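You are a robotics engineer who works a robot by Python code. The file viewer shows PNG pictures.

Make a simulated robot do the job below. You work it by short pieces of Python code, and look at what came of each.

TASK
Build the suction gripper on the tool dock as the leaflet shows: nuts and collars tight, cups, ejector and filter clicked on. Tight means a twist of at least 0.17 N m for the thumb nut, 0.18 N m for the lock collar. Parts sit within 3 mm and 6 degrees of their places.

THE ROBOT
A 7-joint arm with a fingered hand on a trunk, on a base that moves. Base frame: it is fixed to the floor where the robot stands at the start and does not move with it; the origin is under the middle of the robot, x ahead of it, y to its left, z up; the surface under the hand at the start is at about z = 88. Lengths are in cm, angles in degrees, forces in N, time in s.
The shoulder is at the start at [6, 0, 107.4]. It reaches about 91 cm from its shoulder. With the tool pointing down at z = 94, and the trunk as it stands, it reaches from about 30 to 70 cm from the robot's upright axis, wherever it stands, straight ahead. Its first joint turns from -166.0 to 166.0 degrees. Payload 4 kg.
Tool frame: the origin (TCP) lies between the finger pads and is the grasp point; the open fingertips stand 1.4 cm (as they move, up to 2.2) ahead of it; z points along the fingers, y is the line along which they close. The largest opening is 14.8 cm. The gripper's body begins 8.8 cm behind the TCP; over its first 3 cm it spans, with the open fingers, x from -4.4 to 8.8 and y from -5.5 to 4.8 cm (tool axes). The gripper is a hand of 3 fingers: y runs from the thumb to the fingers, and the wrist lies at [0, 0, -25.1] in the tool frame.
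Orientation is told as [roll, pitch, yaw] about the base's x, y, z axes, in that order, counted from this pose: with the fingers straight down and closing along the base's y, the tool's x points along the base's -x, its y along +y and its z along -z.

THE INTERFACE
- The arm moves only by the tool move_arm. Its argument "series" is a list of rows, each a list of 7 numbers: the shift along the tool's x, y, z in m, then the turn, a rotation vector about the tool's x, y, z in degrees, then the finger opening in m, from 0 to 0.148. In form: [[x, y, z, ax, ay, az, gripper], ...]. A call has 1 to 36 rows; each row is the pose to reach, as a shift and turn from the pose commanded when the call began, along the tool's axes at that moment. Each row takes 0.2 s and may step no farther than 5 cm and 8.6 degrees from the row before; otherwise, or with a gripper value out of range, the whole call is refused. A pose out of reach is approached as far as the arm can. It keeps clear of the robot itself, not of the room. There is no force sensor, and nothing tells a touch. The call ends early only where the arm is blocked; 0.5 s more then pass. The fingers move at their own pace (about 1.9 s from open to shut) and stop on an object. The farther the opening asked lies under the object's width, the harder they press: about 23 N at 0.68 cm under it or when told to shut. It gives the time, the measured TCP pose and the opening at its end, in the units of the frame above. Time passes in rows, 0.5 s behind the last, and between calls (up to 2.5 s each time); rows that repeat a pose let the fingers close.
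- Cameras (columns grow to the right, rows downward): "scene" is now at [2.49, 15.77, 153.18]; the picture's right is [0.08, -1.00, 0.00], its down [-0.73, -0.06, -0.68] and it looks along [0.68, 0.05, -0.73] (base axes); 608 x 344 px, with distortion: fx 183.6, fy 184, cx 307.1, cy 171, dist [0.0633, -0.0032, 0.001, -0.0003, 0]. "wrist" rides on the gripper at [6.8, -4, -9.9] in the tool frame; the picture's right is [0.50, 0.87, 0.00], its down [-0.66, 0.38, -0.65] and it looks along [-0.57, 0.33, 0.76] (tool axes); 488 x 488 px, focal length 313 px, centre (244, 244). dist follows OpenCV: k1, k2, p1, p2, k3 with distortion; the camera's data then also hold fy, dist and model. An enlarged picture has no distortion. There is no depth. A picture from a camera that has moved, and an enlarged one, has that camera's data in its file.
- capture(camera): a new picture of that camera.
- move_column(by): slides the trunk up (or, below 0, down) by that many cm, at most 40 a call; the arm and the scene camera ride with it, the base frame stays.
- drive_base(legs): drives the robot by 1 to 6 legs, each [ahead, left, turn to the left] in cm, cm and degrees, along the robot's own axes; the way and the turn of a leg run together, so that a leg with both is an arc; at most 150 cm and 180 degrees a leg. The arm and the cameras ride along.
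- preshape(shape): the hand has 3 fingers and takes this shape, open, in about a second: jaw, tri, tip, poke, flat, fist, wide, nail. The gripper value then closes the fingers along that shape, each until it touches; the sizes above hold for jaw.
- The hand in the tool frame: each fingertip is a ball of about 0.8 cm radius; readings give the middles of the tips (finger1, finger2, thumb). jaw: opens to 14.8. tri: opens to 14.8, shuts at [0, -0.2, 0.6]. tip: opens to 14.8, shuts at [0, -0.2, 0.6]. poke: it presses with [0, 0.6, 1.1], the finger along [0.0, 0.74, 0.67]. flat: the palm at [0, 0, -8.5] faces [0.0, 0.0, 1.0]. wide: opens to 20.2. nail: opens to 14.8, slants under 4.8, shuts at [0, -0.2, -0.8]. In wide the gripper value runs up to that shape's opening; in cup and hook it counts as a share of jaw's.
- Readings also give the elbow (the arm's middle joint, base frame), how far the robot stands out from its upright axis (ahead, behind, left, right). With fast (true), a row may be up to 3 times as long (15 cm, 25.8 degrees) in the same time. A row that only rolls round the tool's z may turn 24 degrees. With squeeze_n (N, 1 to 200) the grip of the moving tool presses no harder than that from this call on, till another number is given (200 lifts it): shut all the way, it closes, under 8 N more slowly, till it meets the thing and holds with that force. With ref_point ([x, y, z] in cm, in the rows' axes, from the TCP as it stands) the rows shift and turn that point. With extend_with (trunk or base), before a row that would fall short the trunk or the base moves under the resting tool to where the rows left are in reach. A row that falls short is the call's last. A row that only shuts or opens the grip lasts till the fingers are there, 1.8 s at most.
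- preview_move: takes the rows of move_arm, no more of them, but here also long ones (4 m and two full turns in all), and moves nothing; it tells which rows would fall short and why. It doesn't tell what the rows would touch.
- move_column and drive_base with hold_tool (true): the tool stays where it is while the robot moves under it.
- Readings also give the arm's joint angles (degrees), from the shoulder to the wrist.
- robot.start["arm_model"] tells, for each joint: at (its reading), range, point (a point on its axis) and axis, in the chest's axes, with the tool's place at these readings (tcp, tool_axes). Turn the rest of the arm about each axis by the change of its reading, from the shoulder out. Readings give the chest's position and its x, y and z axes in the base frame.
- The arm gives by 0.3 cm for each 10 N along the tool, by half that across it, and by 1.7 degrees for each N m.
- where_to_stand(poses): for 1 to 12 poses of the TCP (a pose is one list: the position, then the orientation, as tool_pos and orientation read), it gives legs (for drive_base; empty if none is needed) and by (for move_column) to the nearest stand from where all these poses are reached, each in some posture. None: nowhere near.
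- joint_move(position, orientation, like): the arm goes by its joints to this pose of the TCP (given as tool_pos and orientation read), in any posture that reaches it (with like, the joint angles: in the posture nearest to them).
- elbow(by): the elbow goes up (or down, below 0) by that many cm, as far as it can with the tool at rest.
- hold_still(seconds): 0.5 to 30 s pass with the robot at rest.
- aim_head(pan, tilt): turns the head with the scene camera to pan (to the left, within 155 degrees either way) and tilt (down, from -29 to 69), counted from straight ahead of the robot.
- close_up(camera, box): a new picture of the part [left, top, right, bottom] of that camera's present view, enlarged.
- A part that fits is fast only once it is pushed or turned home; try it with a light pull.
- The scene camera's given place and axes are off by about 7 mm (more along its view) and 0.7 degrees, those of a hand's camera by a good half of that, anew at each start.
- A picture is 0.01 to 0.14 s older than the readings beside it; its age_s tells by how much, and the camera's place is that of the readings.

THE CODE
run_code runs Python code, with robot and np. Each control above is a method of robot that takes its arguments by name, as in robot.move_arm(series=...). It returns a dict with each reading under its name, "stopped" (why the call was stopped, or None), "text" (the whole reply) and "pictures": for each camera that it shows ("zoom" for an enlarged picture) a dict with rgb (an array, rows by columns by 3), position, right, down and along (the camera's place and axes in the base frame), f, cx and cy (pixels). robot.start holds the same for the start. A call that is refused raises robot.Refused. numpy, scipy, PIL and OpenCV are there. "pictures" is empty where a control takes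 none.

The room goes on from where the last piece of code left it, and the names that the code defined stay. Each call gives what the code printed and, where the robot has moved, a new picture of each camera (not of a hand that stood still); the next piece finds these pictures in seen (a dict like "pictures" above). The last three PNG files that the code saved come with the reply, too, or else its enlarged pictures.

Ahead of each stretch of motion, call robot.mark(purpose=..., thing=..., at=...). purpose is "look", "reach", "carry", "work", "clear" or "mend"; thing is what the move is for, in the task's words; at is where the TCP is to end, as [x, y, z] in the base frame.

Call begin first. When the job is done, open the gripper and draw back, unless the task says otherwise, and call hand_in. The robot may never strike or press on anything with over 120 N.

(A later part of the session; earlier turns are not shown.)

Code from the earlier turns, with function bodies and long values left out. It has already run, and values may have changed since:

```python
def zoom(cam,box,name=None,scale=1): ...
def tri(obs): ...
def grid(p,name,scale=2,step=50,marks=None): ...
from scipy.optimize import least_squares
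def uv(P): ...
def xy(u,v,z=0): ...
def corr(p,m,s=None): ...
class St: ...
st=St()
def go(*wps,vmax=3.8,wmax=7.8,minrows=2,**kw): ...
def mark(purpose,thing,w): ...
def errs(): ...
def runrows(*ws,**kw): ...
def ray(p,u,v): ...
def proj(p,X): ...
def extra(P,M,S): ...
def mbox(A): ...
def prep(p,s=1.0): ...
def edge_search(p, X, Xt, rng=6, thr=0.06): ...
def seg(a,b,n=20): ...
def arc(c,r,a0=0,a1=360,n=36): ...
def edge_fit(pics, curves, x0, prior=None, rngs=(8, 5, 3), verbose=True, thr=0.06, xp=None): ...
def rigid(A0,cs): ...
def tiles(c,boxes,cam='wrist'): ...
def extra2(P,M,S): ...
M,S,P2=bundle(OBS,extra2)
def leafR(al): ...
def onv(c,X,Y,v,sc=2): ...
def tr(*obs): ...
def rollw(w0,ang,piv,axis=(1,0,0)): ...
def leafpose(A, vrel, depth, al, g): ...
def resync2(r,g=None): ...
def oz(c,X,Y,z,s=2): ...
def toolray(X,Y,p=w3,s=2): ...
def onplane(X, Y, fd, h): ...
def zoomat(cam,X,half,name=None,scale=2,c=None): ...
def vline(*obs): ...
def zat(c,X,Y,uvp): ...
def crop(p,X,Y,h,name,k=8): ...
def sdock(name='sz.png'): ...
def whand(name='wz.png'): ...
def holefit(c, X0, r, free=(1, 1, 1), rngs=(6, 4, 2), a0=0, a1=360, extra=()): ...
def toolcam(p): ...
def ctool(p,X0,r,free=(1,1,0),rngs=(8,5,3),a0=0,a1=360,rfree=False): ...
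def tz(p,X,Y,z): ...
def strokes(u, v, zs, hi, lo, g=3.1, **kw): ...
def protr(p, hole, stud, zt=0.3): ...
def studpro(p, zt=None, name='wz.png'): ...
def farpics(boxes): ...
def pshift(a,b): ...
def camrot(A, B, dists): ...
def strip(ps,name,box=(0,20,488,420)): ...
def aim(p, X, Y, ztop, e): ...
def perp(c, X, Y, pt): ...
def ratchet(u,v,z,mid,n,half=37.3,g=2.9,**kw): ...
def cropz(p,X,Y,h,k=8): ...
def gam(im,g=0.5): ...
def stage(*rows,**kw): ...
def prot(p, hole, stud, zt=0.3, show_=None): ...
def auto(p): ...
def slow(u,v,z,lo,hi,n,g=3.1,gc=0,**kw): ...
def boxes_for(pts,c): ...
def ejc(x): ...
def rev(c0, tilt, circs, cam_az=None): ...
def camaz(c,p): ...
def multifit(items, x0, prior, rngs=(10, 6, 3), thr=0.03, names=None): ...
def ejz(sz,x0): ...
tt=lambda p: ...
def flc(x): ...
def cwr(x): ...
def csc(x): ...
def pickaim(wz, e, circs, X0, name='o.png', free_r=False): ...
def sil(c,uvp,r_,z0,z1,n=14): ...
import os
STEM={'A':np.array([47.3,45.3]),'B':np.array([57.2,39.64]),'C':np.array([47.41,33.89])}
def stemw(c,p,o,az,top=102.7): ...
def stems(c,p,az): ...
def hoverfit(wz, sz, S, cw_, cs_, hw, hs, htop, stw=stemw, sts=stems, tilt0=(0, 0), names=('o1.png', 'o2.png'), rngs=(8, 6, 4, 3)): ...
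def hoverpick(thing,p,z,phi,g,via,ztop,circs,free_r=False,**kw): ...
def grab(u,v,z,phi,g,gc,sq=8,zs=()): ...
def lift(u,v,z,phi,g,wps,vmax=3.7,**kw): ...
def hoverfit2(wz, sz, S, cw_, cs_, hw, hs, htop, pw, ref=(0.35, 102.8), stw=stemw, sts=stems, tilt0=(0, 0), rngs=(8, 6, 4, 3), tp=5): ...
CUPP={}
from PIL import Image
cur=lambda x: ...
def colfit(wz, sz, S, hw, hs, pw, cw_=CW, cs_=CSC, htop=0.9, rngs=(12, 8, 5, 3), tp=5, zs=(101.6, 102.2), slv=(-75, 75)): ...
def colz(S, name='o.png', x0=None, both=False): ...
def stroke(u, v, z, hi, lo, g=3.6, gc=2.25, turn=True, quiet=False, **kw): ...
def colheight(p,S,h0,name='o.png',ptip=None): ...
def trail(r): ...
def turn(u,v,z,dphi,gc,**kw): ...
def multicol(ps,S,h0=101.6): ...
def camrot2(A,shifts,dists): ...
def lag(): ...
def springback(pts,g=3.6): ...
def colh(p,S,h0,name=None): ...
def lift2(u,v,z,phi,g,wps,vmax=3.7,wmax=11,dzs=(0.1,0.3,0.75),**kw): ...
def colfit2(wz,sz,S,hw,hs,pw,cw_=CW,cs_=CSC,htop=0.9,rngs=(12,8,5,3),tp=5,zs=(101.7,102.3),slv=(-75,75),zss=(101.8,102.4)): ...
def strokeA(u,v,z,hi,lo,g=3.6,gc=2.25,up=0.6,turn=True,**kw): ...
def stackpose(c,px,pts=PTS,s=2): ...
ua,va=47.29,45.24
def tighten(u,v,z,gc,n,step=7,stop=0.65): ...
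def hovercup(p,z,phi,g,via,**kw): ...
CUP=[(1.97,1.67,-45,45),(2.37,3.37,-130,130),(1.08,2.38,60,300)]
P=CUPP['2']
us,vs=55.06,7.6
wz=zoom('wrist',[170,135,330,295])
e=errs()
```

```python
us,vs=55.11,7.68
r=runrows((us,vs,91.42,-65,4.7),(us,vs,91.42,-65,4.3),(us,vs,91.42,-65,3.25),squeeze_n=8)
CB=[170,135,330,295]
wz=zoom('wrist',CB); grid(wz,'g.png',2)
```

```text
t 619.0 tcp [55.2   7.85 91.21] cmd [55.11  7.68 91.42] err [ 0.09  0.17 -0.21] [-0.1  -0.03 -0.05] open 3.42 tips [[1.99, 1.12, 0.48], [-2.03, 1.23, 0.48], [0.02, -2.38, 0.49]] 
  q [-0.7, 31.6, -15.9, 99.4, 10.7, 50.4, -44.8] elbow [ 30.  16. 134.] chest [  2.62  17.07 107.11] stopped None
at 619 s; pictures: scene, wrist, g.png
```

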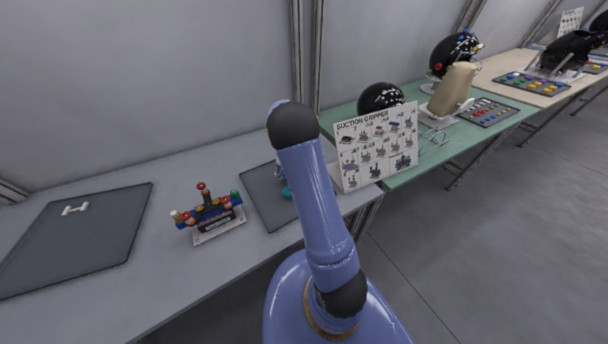

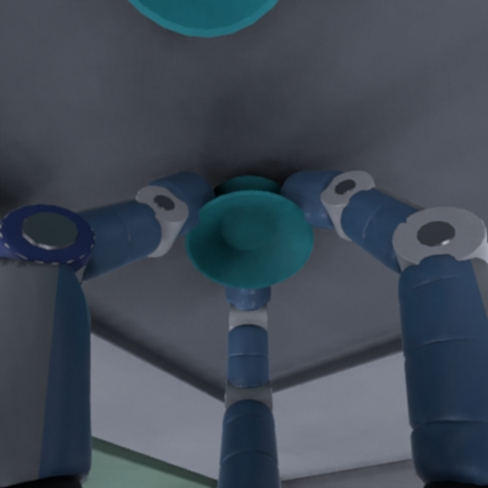

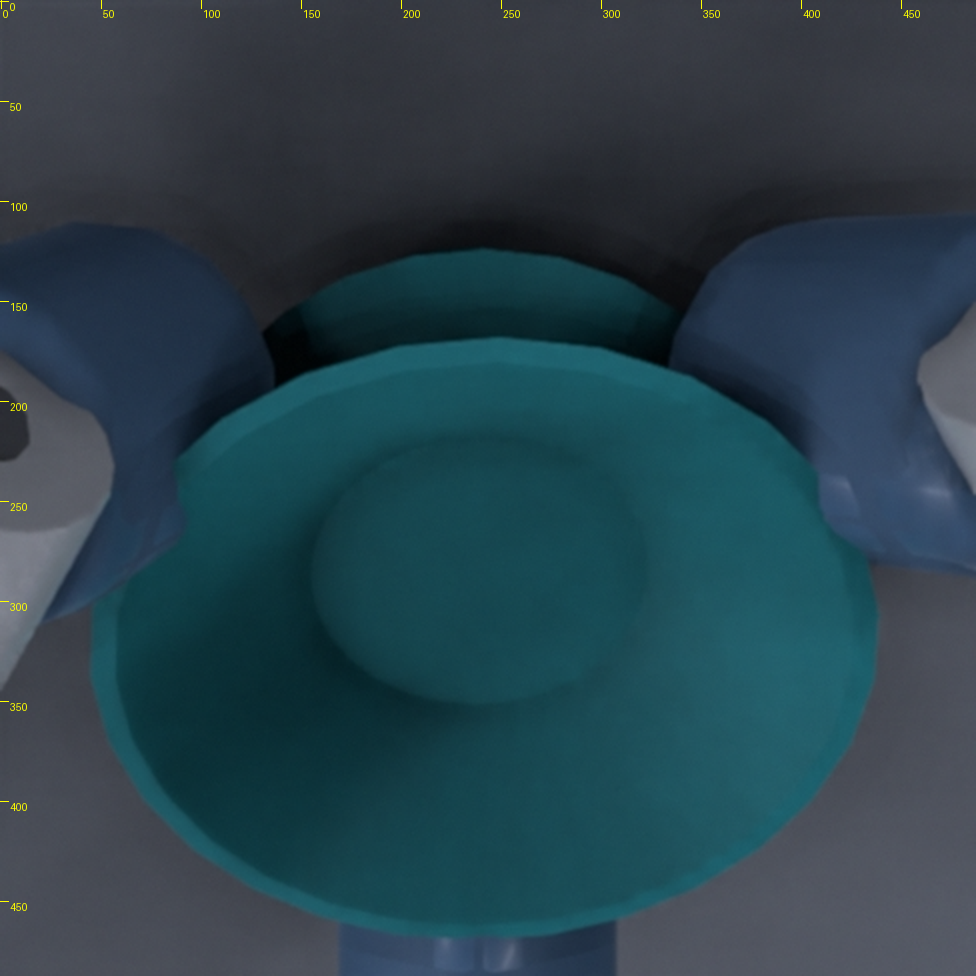

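```python
ub,vb=57.23,39.50
mark('carry','suction cup',(ub,vb,107.1))
r=lift2(us,vs,91.42,-65,3.25,[(55.3,9.5,100,-55,3.25),(56.2,22,106,10,3.25),(57.1,36,108.2,75,3.25),(ub,vb,107.15,85,3.25)])
e=errs(); wz=zoom('wrist',CB); grid(wz,'w.png',2); sz=zoomat('scene',xy(*STEM['B'],104.8),14,name='s.png'); sc=corr(sz,M['s'])
```

```text
20 rows
t 623.5 tcp [ 57.01  39.6  107.1 ] cmd [ 57.23  39.5  107.15] err [-0.22  0.1  -0.05] [ 0.08  0.29 -0.05] open 3.35 tips [[1.99, 1.12, 0.48], [-2.06, 1.04, 0.65], [0.02, -2.38, 0.49]] 
  q [-15.3, 32.7, 16.1, 67.4, -8.6, 81.3, -144.7] elbow [ 29.  24. 134.] chest [  2.62  17.06 107.13] stopped None
   tool [-0.22  0.1  -0.05  0.03  0.3  -0.05]
   cam [-0.23  0.07  0.13  0.1   0.36 -0.08]
   fk [-0.25 -0.03 -0.12 -0.03  0.29 -0.07]
at 623 s; pictures: scene, wrist, w.png, s.png
```

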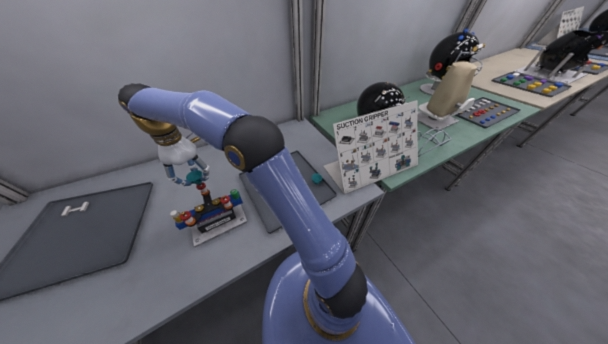

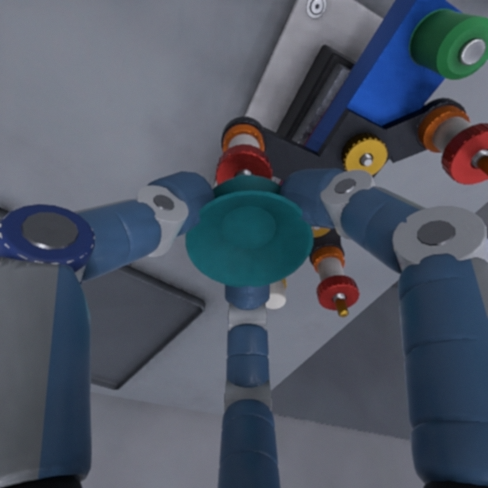

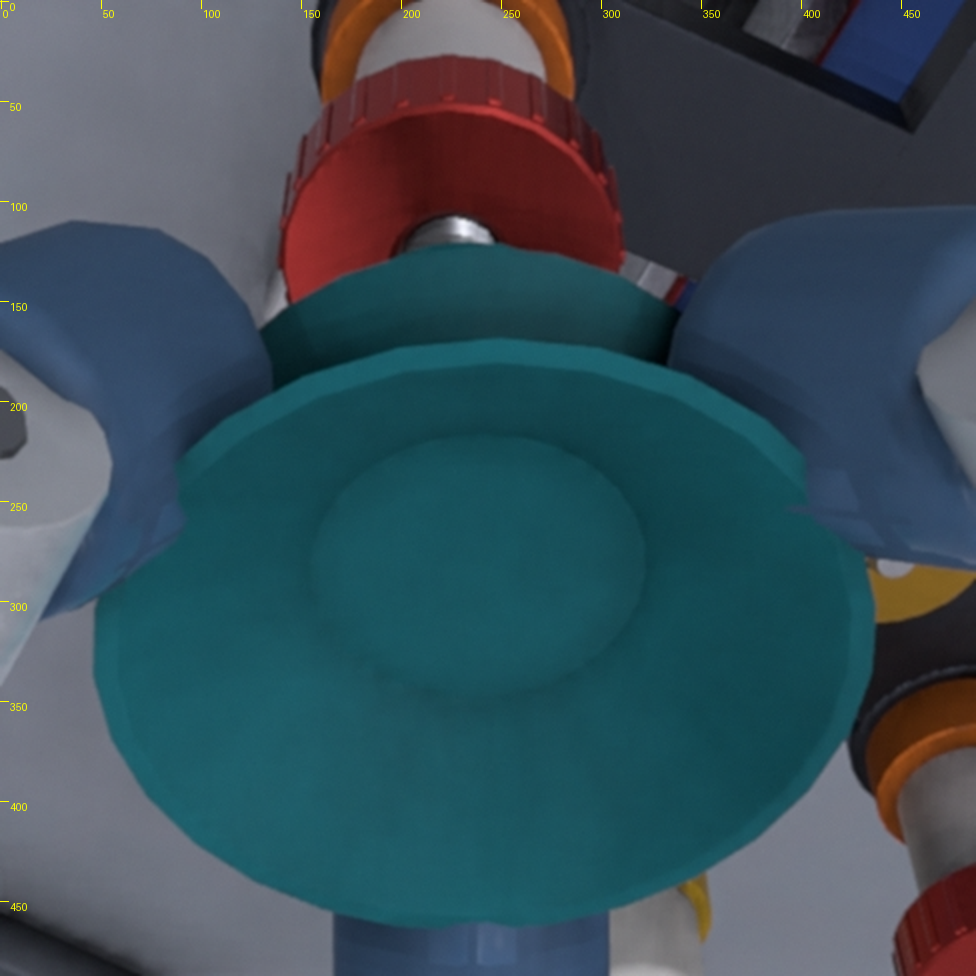

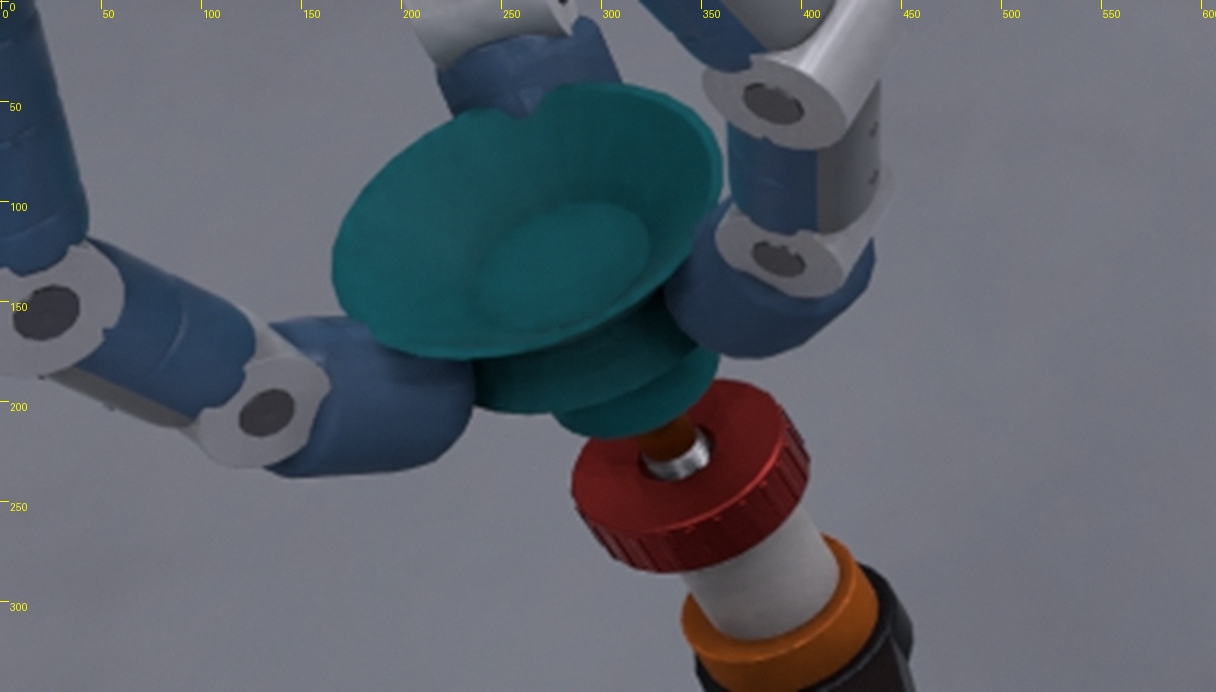

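```python
UW=[(1.97,1.67,-35,35),(2.37,3.37,-38,38),(2.37,3.37,85,160),(2.37,3.37,200,275),(1.08,2.38,0,360)]
US=[(1.08,0,-65,65),(1.97,1.67,-35,25),(2.37,3.37,-60,15),(2.37,3.37,85,150),(2.37,3.37,185,275),(1.08,2.38,60,300)]
def cupfit(wz,sz,S,hw,hs,pw,ps,rngs=(12,8,5,3),tp=5,uw=UW,us_=US,colw=95,cols=(-100,100)):
    # hw, hs: the middle of the cup's inner floor; pw, ps: the nearest point of the collar's bottom edge
    cw=corr(wz,M['w']); aw=camaz(cw,S); as_=camaz(sz,S); a=np.radians(aw); b=np.radians(as_)
    S=oz(sz,ps[0],ps[1],101.6)[:2]-1.4*np.array([np.cos(b),np.sin(b)]) if ps else np.array(S)
    P0=np.array([S[0]+1.4*np.cos(a),S[1]+1.4*np.sin(a),101.6])
    o=least_squares(lambda o:np.r_[np.ravel(proj(cw,xy(*(P0+o))))-(np.array(pw)/2-.5),(o-[-0.1,0.1,0.2])/.1],np.zeros(3)).x
    cw2=dict(cw); cw2['position']=cw['position']-xy(*o)
    X,er=tri([(cw2,hw[0]/2-.5,hw[1]/2-.5),(sz,hs[0]/2-.5,hs[1]/2-.5)]); X=uv(X); print('  start',S.round(2),o.round(2),X.round(2),np.round(er,2))
    cwr=lambda x:rev(x[:3]+x[7:10],x[3:5],uw,aw)+rev(np.r_[x[5:7],101.6]+x[7:10],(0,0),[(1.4,0,-60,60),(1.35,0.9,-colw,colw)],aw)
    csc=lambda x:rev(x[:3],x[3:5],us_,as_)+rev(np.r_[x[5:7],101.6],(0,0),[(1.4,0,-75,75),(1.35,0.9,*cols),(0.5,0.9,-70,70)],as_)
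    x0=np.r_[X[:2],X[2]-2.38,0,0,S,o]
    x=multifit([(cw,cwr),(sz,csc)],x0,[1,1,1,tp,tp,.2,.2,.15,.15,.15],rngs=rngs,thr=0.02,names=['o1.png','o2.png'])
    print('  foot',x[:3].round(2),'lean',x[3:5].round(1),'stem',x[5:7].round(2),'wrist off',x[7:10].round(2),'| offset at foot',(x[:2]-x[5:7]).round(3))
    a=Image.open('o1.png').resize((692,692),Image.LANCZOS); b=Image.open('o2.png'); pc=(np.ravel(proj(sz,xy(S[0],S[1],x[2]+1)))+.5)*2
    l=int(np.clip(pc[0]-346,0,b.size[0]-692)); b=b.crop((l,0,l+692,692))
    Image.fromarray(np.hstack([np.asarray(a),np.asarray(b)])).save('fit.png'); os.remove('o1.png'); os.remove('o2.png')
    return x
x=cupfit(wz,sc,(57.3,39.6),(479,563),(563,267),(452,55),None)
```

```text
start [57.3 39.6] [-0.18  0.2   0.25] [ 57.16  39.49 106.59] [0.04 0.04]
  fit n 256 inliers 190
  foot [ 57.3   39.54 104.22] lean [-2.  -0.3] stem [57.35 39.66] wrist off [-0.21  0.09  0.4 ] | offset at foot [-0.05  -0.127]
at 623 s; pictures: fit.png
```

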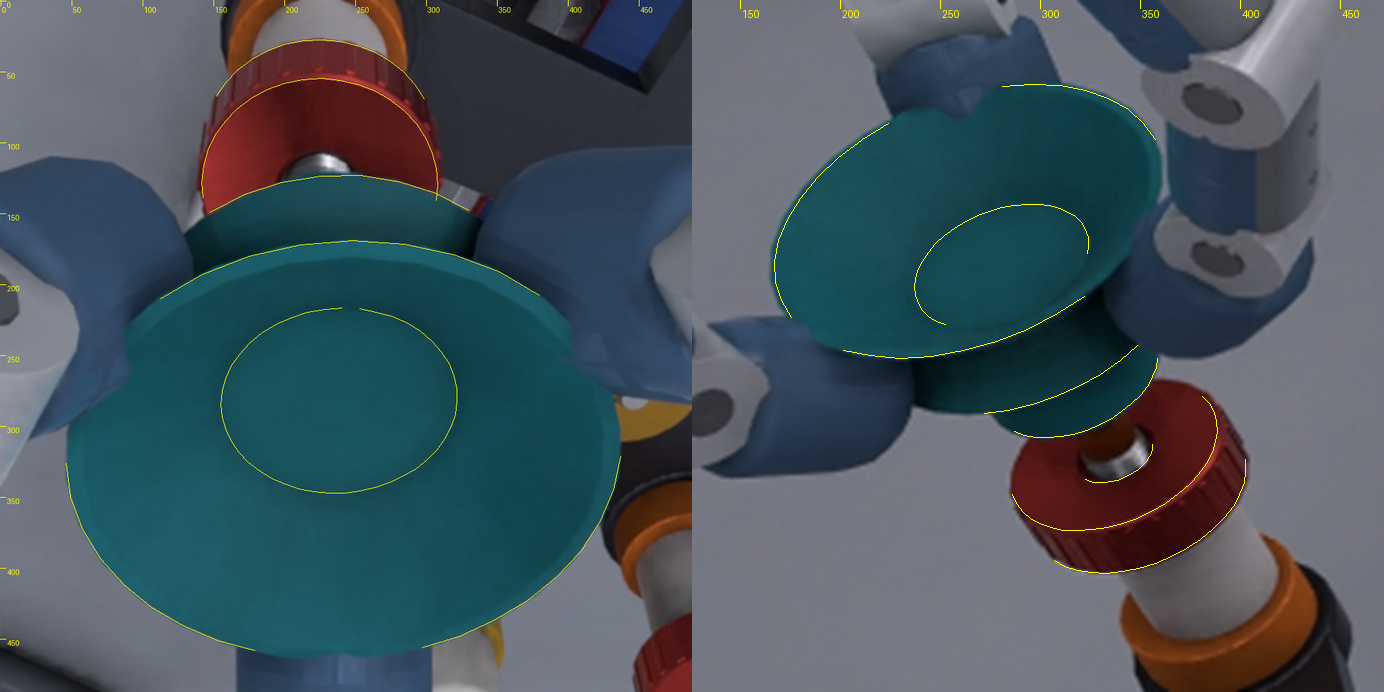

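```python
ub,vb=57.30,39.59
def cuplook(S,x_prev,dz,name=True):
    # refit from the last fit, moved by dz
    wz=zoom('wrist',CB); sz=corr(zoomat('scene',xy(S[0],S[1],104.8),14),M['s']); cw=corr(wz,M['w']); aw=camaz(cw,S); as_=camaz(sz,S)
    grid(wz,'w.png',2); grid(sz,'s.png',2); return wz,sz
r=runrows((ub,vb,107.05,85,3.25),(ub,vb,106.8,85,3.25),(ub,vb,106.5,85,3.25),(ub,vb,106.2,85,3.25))
wz,sc=cuplook(STEM['B'],x,0)
```

```text
t 624.8 tcp [ 57.24  39.76 106.19] cmd [ 57.3   39.59 106.2 ] err [-0.06  0.17 -0.01] [0.25 0.14 0.05] open 3.1 tips [[1.98, 0.94, 0.53], [-1.94, 1.15, 0.64], [-0.01, -2.21, 0.52]] 
  q [-15.2, 33.3, 16.2, 68.2, -8.6, 79.7, -144.6] elbow [ 29.  24. 134.] chest [  2.61  17.07 107.13] stopped None
at 625 s; pictures: scene, wrist, w.png, s.png
```

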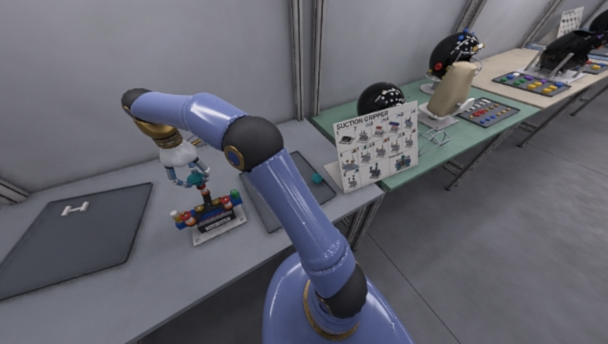

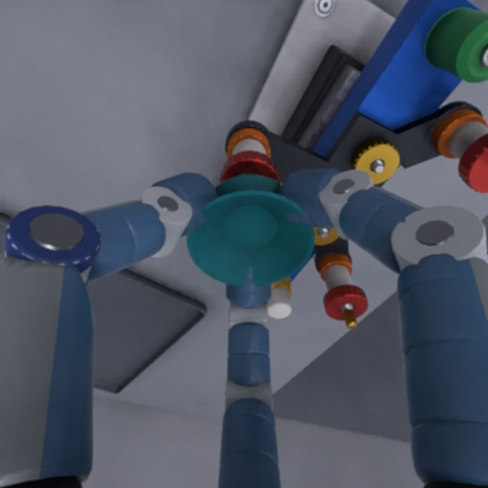

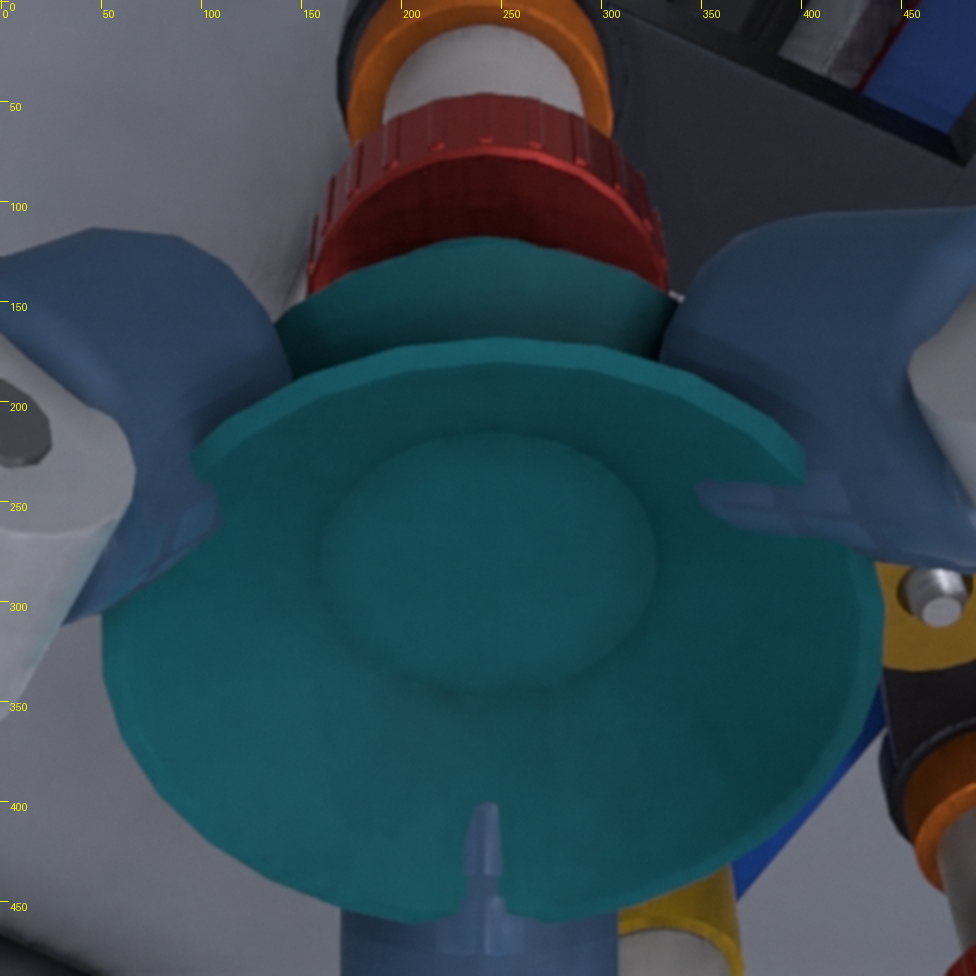

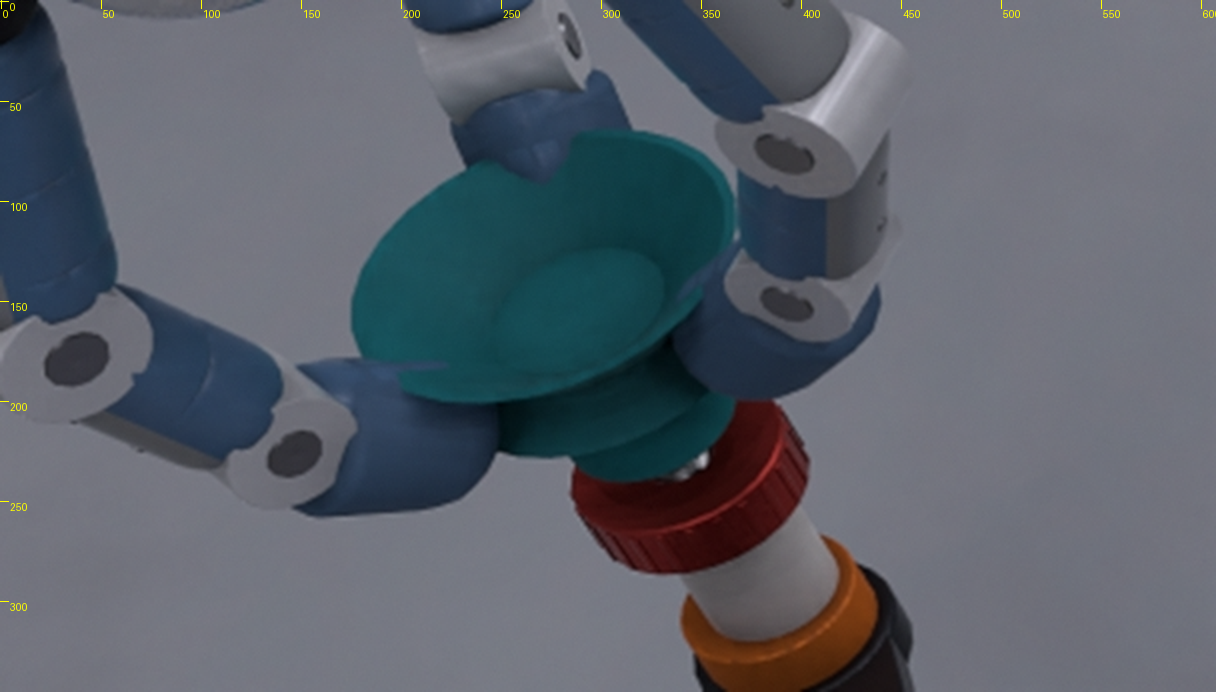

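```python
x=cupfit(wz,sc,(57.35,39.66),(489,560),(580,313),(490,93),None,colw=80,cols=(-85,85))
```

```text
start [57.35 39.66] [-0.27 -0.01  0.19] [ 57.37  39.7  105.56] [0. 0.]
  fit n 250 inliers 192
  foot [ 57.39  39.67 103.25] lean [-1.1  0.4] stem [57.33 39.67] wrist off [-0.21 -0.05  0.29] | offset at foot [0.055 0.002]
at 625 s; pictures: fit.png
```

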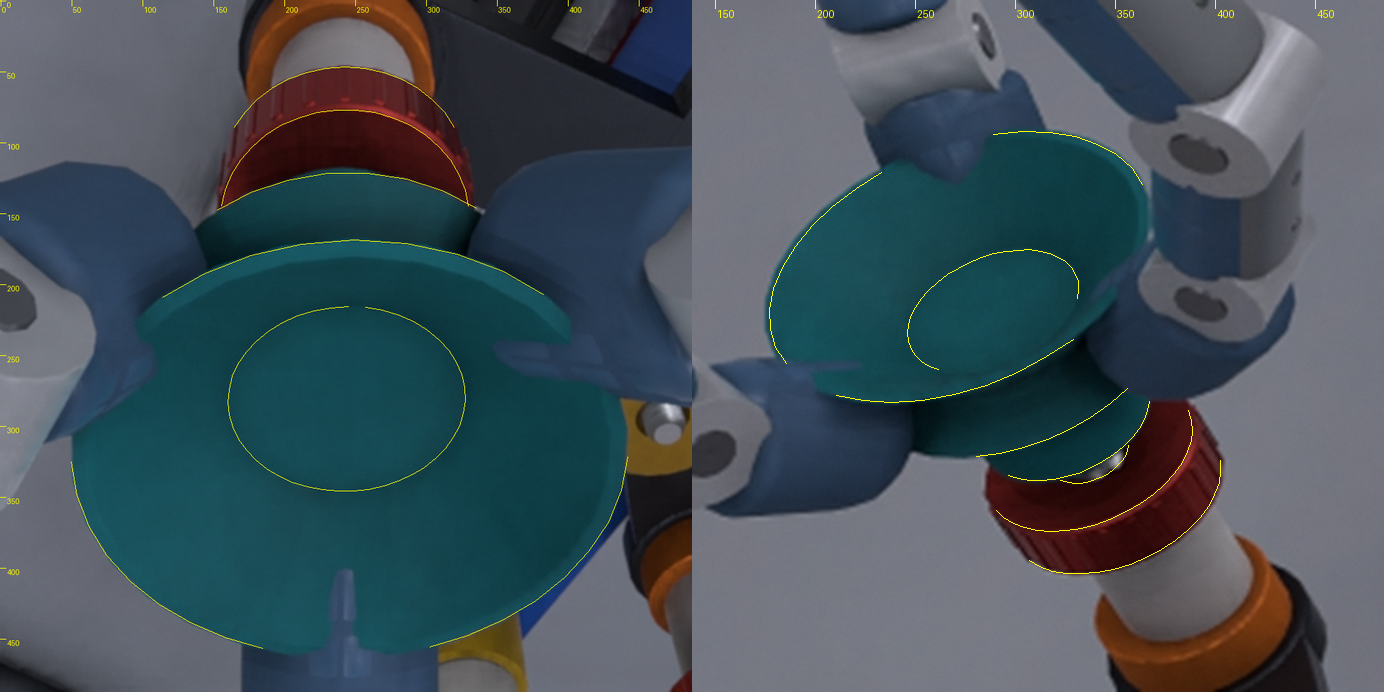

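```python
ub,vb=57.29,39.58
mark('work','suction cup',(ub,vb,105.3))
r=runrows((ub,vb,106.05,85,2.7),(ub,vb,105.85,85,2.7),(ub,vb,105.65,85,2.7),squeeze_n=14)
wz,sc=cuplook(STEM['B'],x,0)
```

```text
t 625.9 tcp [ 57.25  39.71 105.72] cmd [ 57.29  39.58 105.65] err [-0.04  0.13  0.07] [0.34 0.12 0.05] open 3.01 tips [[1.78, 1.03, 0.5], [-1.78, 0.94, 0.55], [-0.05, -2.13, 0.45]] 
  q [-15.1, 33.5, 16.2, 68.6, -8.7, 79.1, -144.7] elbow [ 29.  24. 133.] chest [  2.6   17.07 107.13] stopped None
at 626 s; pictures: scene, wrist, w.png, s.png
```

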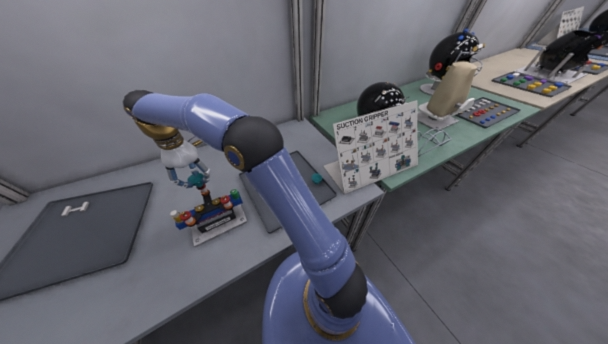

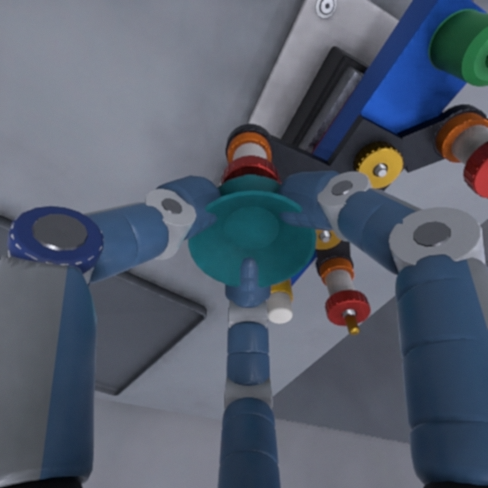

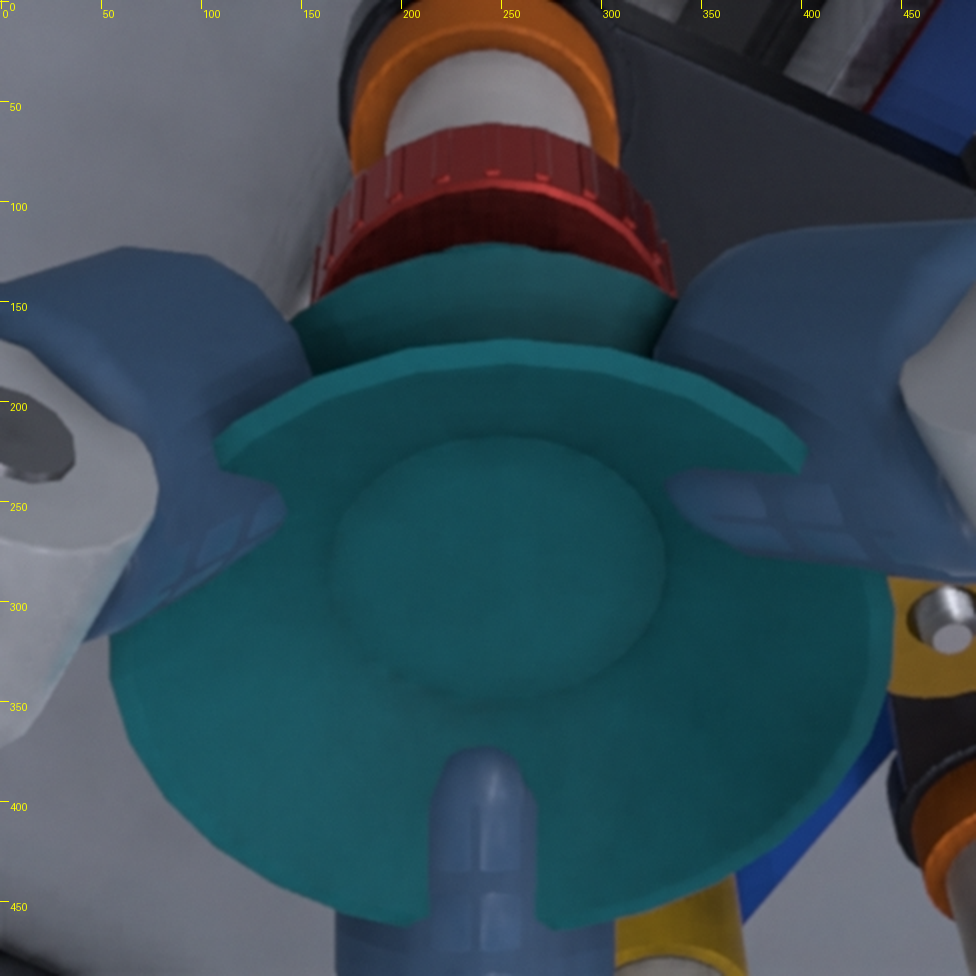

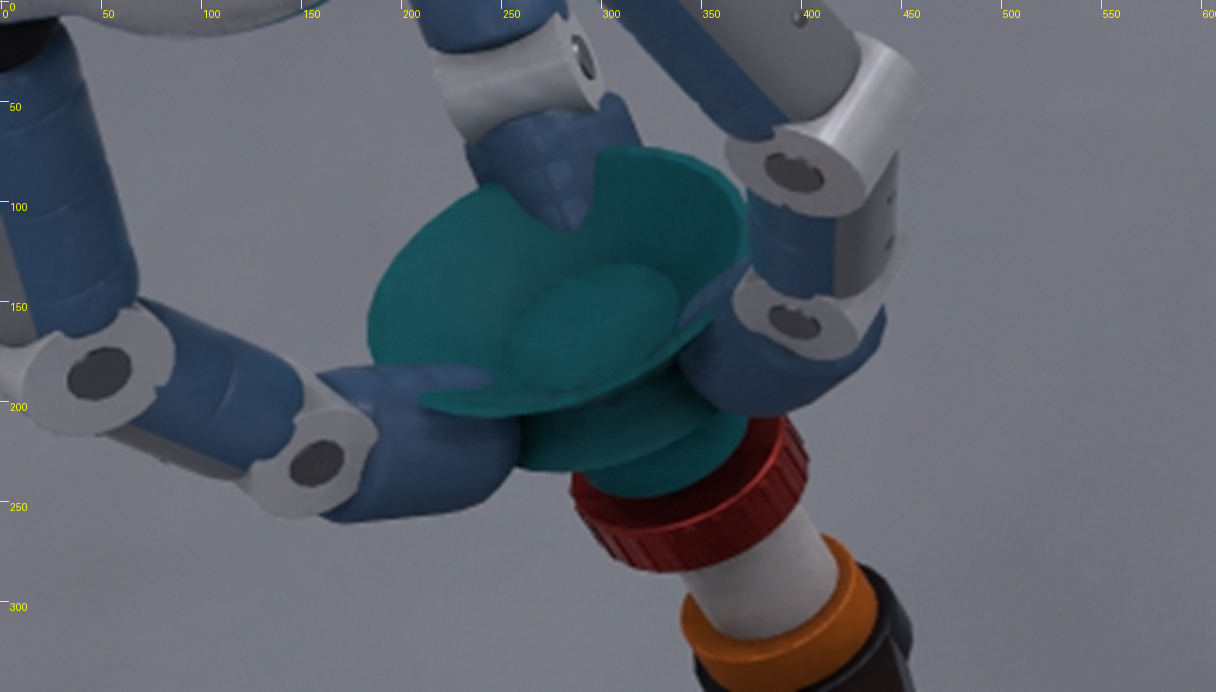

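```python
x1=cupfit(wz,sc,(57.35,39.66),(499,566),(595,327),(493,123),None,colw=70,cols=(-80,80),uw=[(1.97,1.67,-30,30),(2.37,3.37,-35,35),(2.37,3.37,90,155),(2.37,3.37,205,270),(1.08,2.38,0,360)])
r=runrows((ub-.03,vb,105.45,85,2.7),(ub-.06,vb,105.25,85,2.7),(ub-.08,vb,105.1,85,2.7))
wz,sc=cuplook(STEM['B'],x,0); sdock('d.png')
```

```text
start [57.35 39.66] [-0.23 -0.01  0.18] [ 57.36  39.64 105.23] [0.01 0.01]
  fit n 233 inliers 182
  foot [ 57.4   39.65 102.85] lean [-0.5  0.1] stem [57.37 39.67] wrist off [-0.22 -0.07  0.34] | offset at foot [ 0.032 -0.015]
t 626.8 tcp [ 57.42  39.73 105.63] cmd [ 57.21  39.58 105.1 ] err [0.21 0.15 0.53] [0.32 0.02 0.05] open 3.09 tips [[1.86, 0.94, 0.37], [-1.83, 1.0, 0.35], [-0.05, -2.13, 0.45]] 
  q [-15.1, 33.4, 16.2, 69.1, -8.7, 78.7, -144.6] elbow [ 29.  24. 133.] chest [  2.56  17.05 107.14] stopped None
at 627 s; pictures: scene, wrist, w.png, s.png, d.png
```

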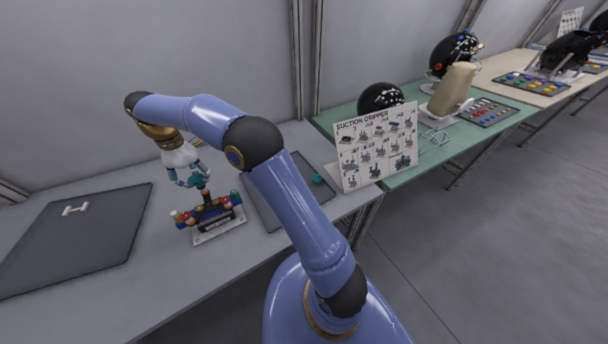

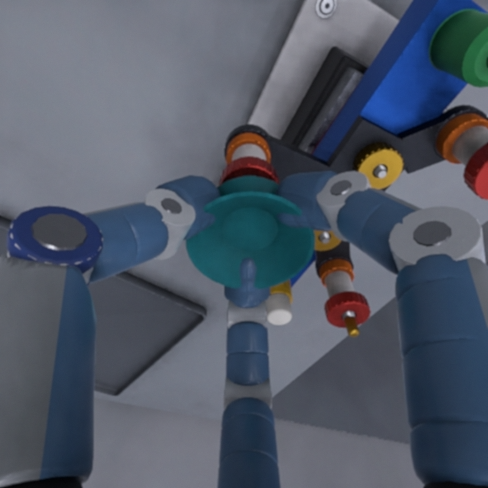

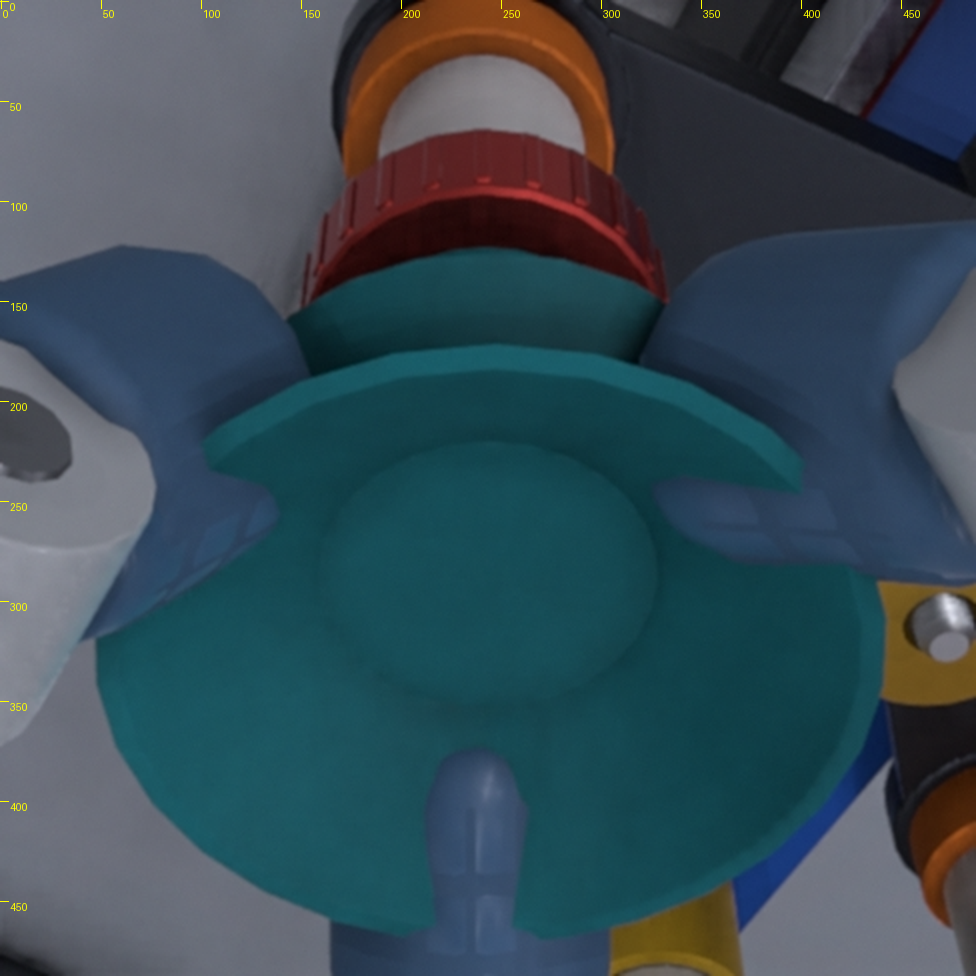

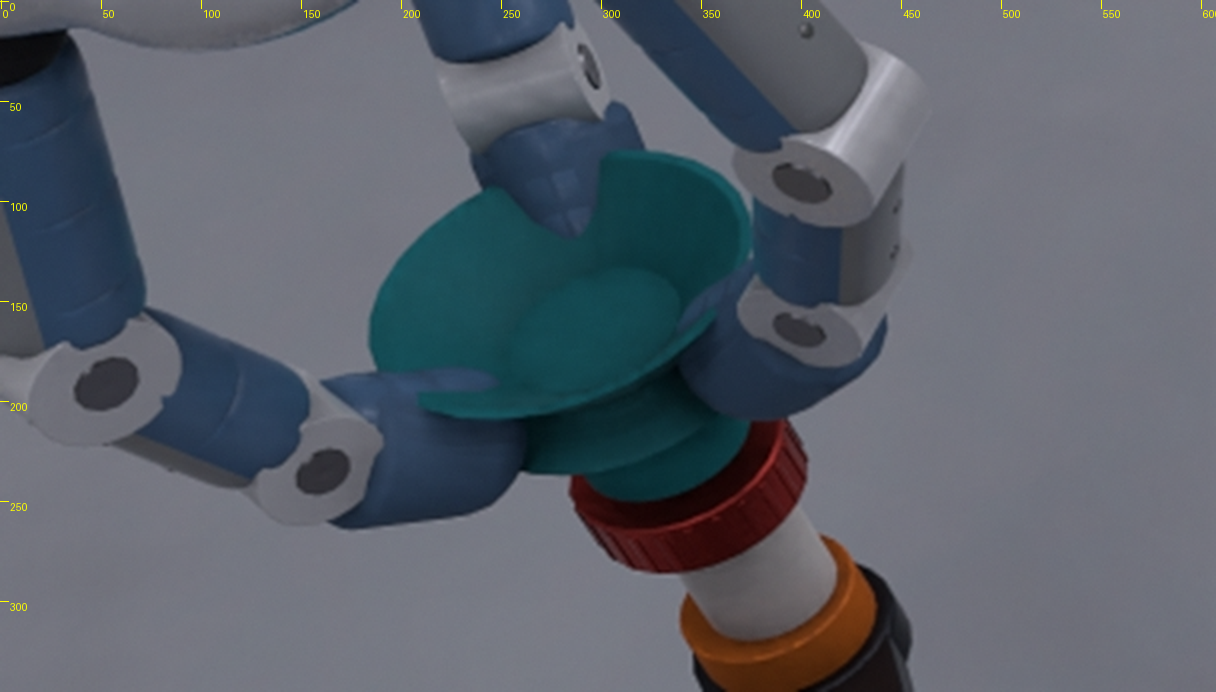

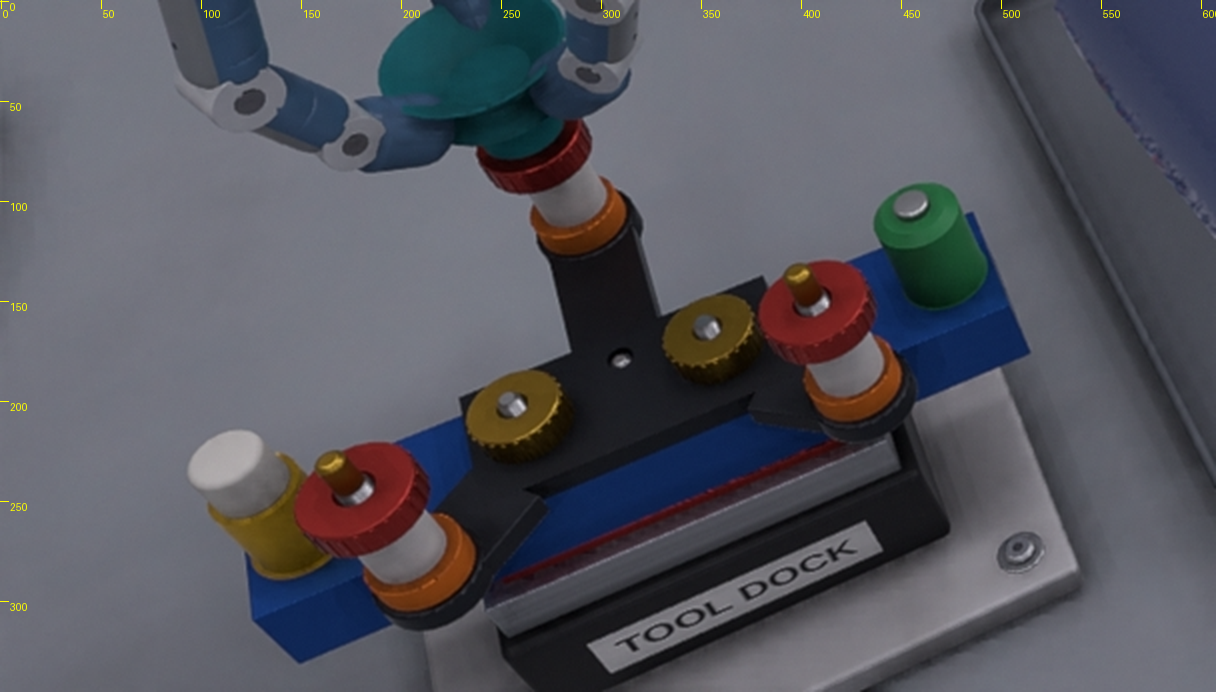

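```python
UW2=[(1.97,1.67,-30,30),(2.37,3.37,-35,35),(2.37,3.37,90,155),(2.37,3.37,205,270),(1.08,2.38,0,360)]
def scz(S,x0,name=None,cols=(-80,80)):
    # the cup's foot over the collar, from the scene camera, taking both as on one axis
    sz=corr(zoomat('scene',xy(S[0],S[1],104.8),14),M['s']); as_=camaz(sz,S)
    cur=lambda x:rev([x[0],x[1],x[2]],x[3:5],US,as_)+rev([x[0],x[1],101.6],(0,0),[(1.4,0,-75,75),(1.35,0.9,*cols)],as_)
    x=multifit([(sz,cur)],x0,[.3,.3,.5,1,1],rngs=(16,10,6,4),thr=0.02,names=[name]); print('   stem',x[:2].round(2),'cup foot %.2f'%x[2],'lean',x[3:].round(1)); return x,sz
a,p0=scz(STEM['B'],[57.37,39.67,102.77,0,0])
r=runrows((ub-.1,vb,104.9,85,2.7)); a,p1=scz(STEM['B'],a); d1=sdock(None)
r=runrows((ub-.04,vb,105.4,85,2.7),(ub,vb,105.8,85,2.7),(ub,vb,106.1,85,2.7)); a,p2=scz(STEM['B'],a,'s.png'); d2=sdock('d.png')
wz=zoom('wrist',CB); grid(wz,'w.png',2)
```

```text
fit n 119 inliers 82
   stem [57.36 39.66] cup foot 102.86 lean [-0.6 -0.2]
t 627.2 tcp [ 57.43  39.73 105.6 ] cmd [ 57.19  39.58 104.9 ] err [0.24 0.15 0.7 ] [0.32 0.02 0.05] open 3.14 tips [[1.86, 0.94, 0.37], [-1.83, 1.0, 0.35], [-0.05, -2.13, 0.45]] 
  q [-15.1, 33.4, 16.2, 69.1, -8.7, 78.6, -144.6] elbow [ 29.  24. 133.] chest [  2.55  17.04 107.14] stopped None
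  fit n 118 inliers 84
   stem [57.37 39.65] cup foot 102.88 lean [-0.7 -0.1]
t 628.3 tcp [ 57.3   39.67 105.83] cmd [ 57.29  39.58 106.1 ] err [ 0.01  0.09 -0.27] [ 0.23  0.46 -0.05] open 3.06 tips [[1.77, 1.08, 0.42], [-1.84, 1.1, 0.55], [-0.07, -1.86, 0.41]] 
  q [-15.1, 33.5, 16.3, 68.5, -8.7, 79.6, -144.6] elbow [ 29.  24. 133.] chest [  2.63  17.09 107.11] stopped None
  fit n 120 inliers 83
   stem [57.36 39.71] cup foot 102.81 lean [-0.6 -0. ]
at 628 s; pictures: scene, wrist, s.png, d.png, w.png
```

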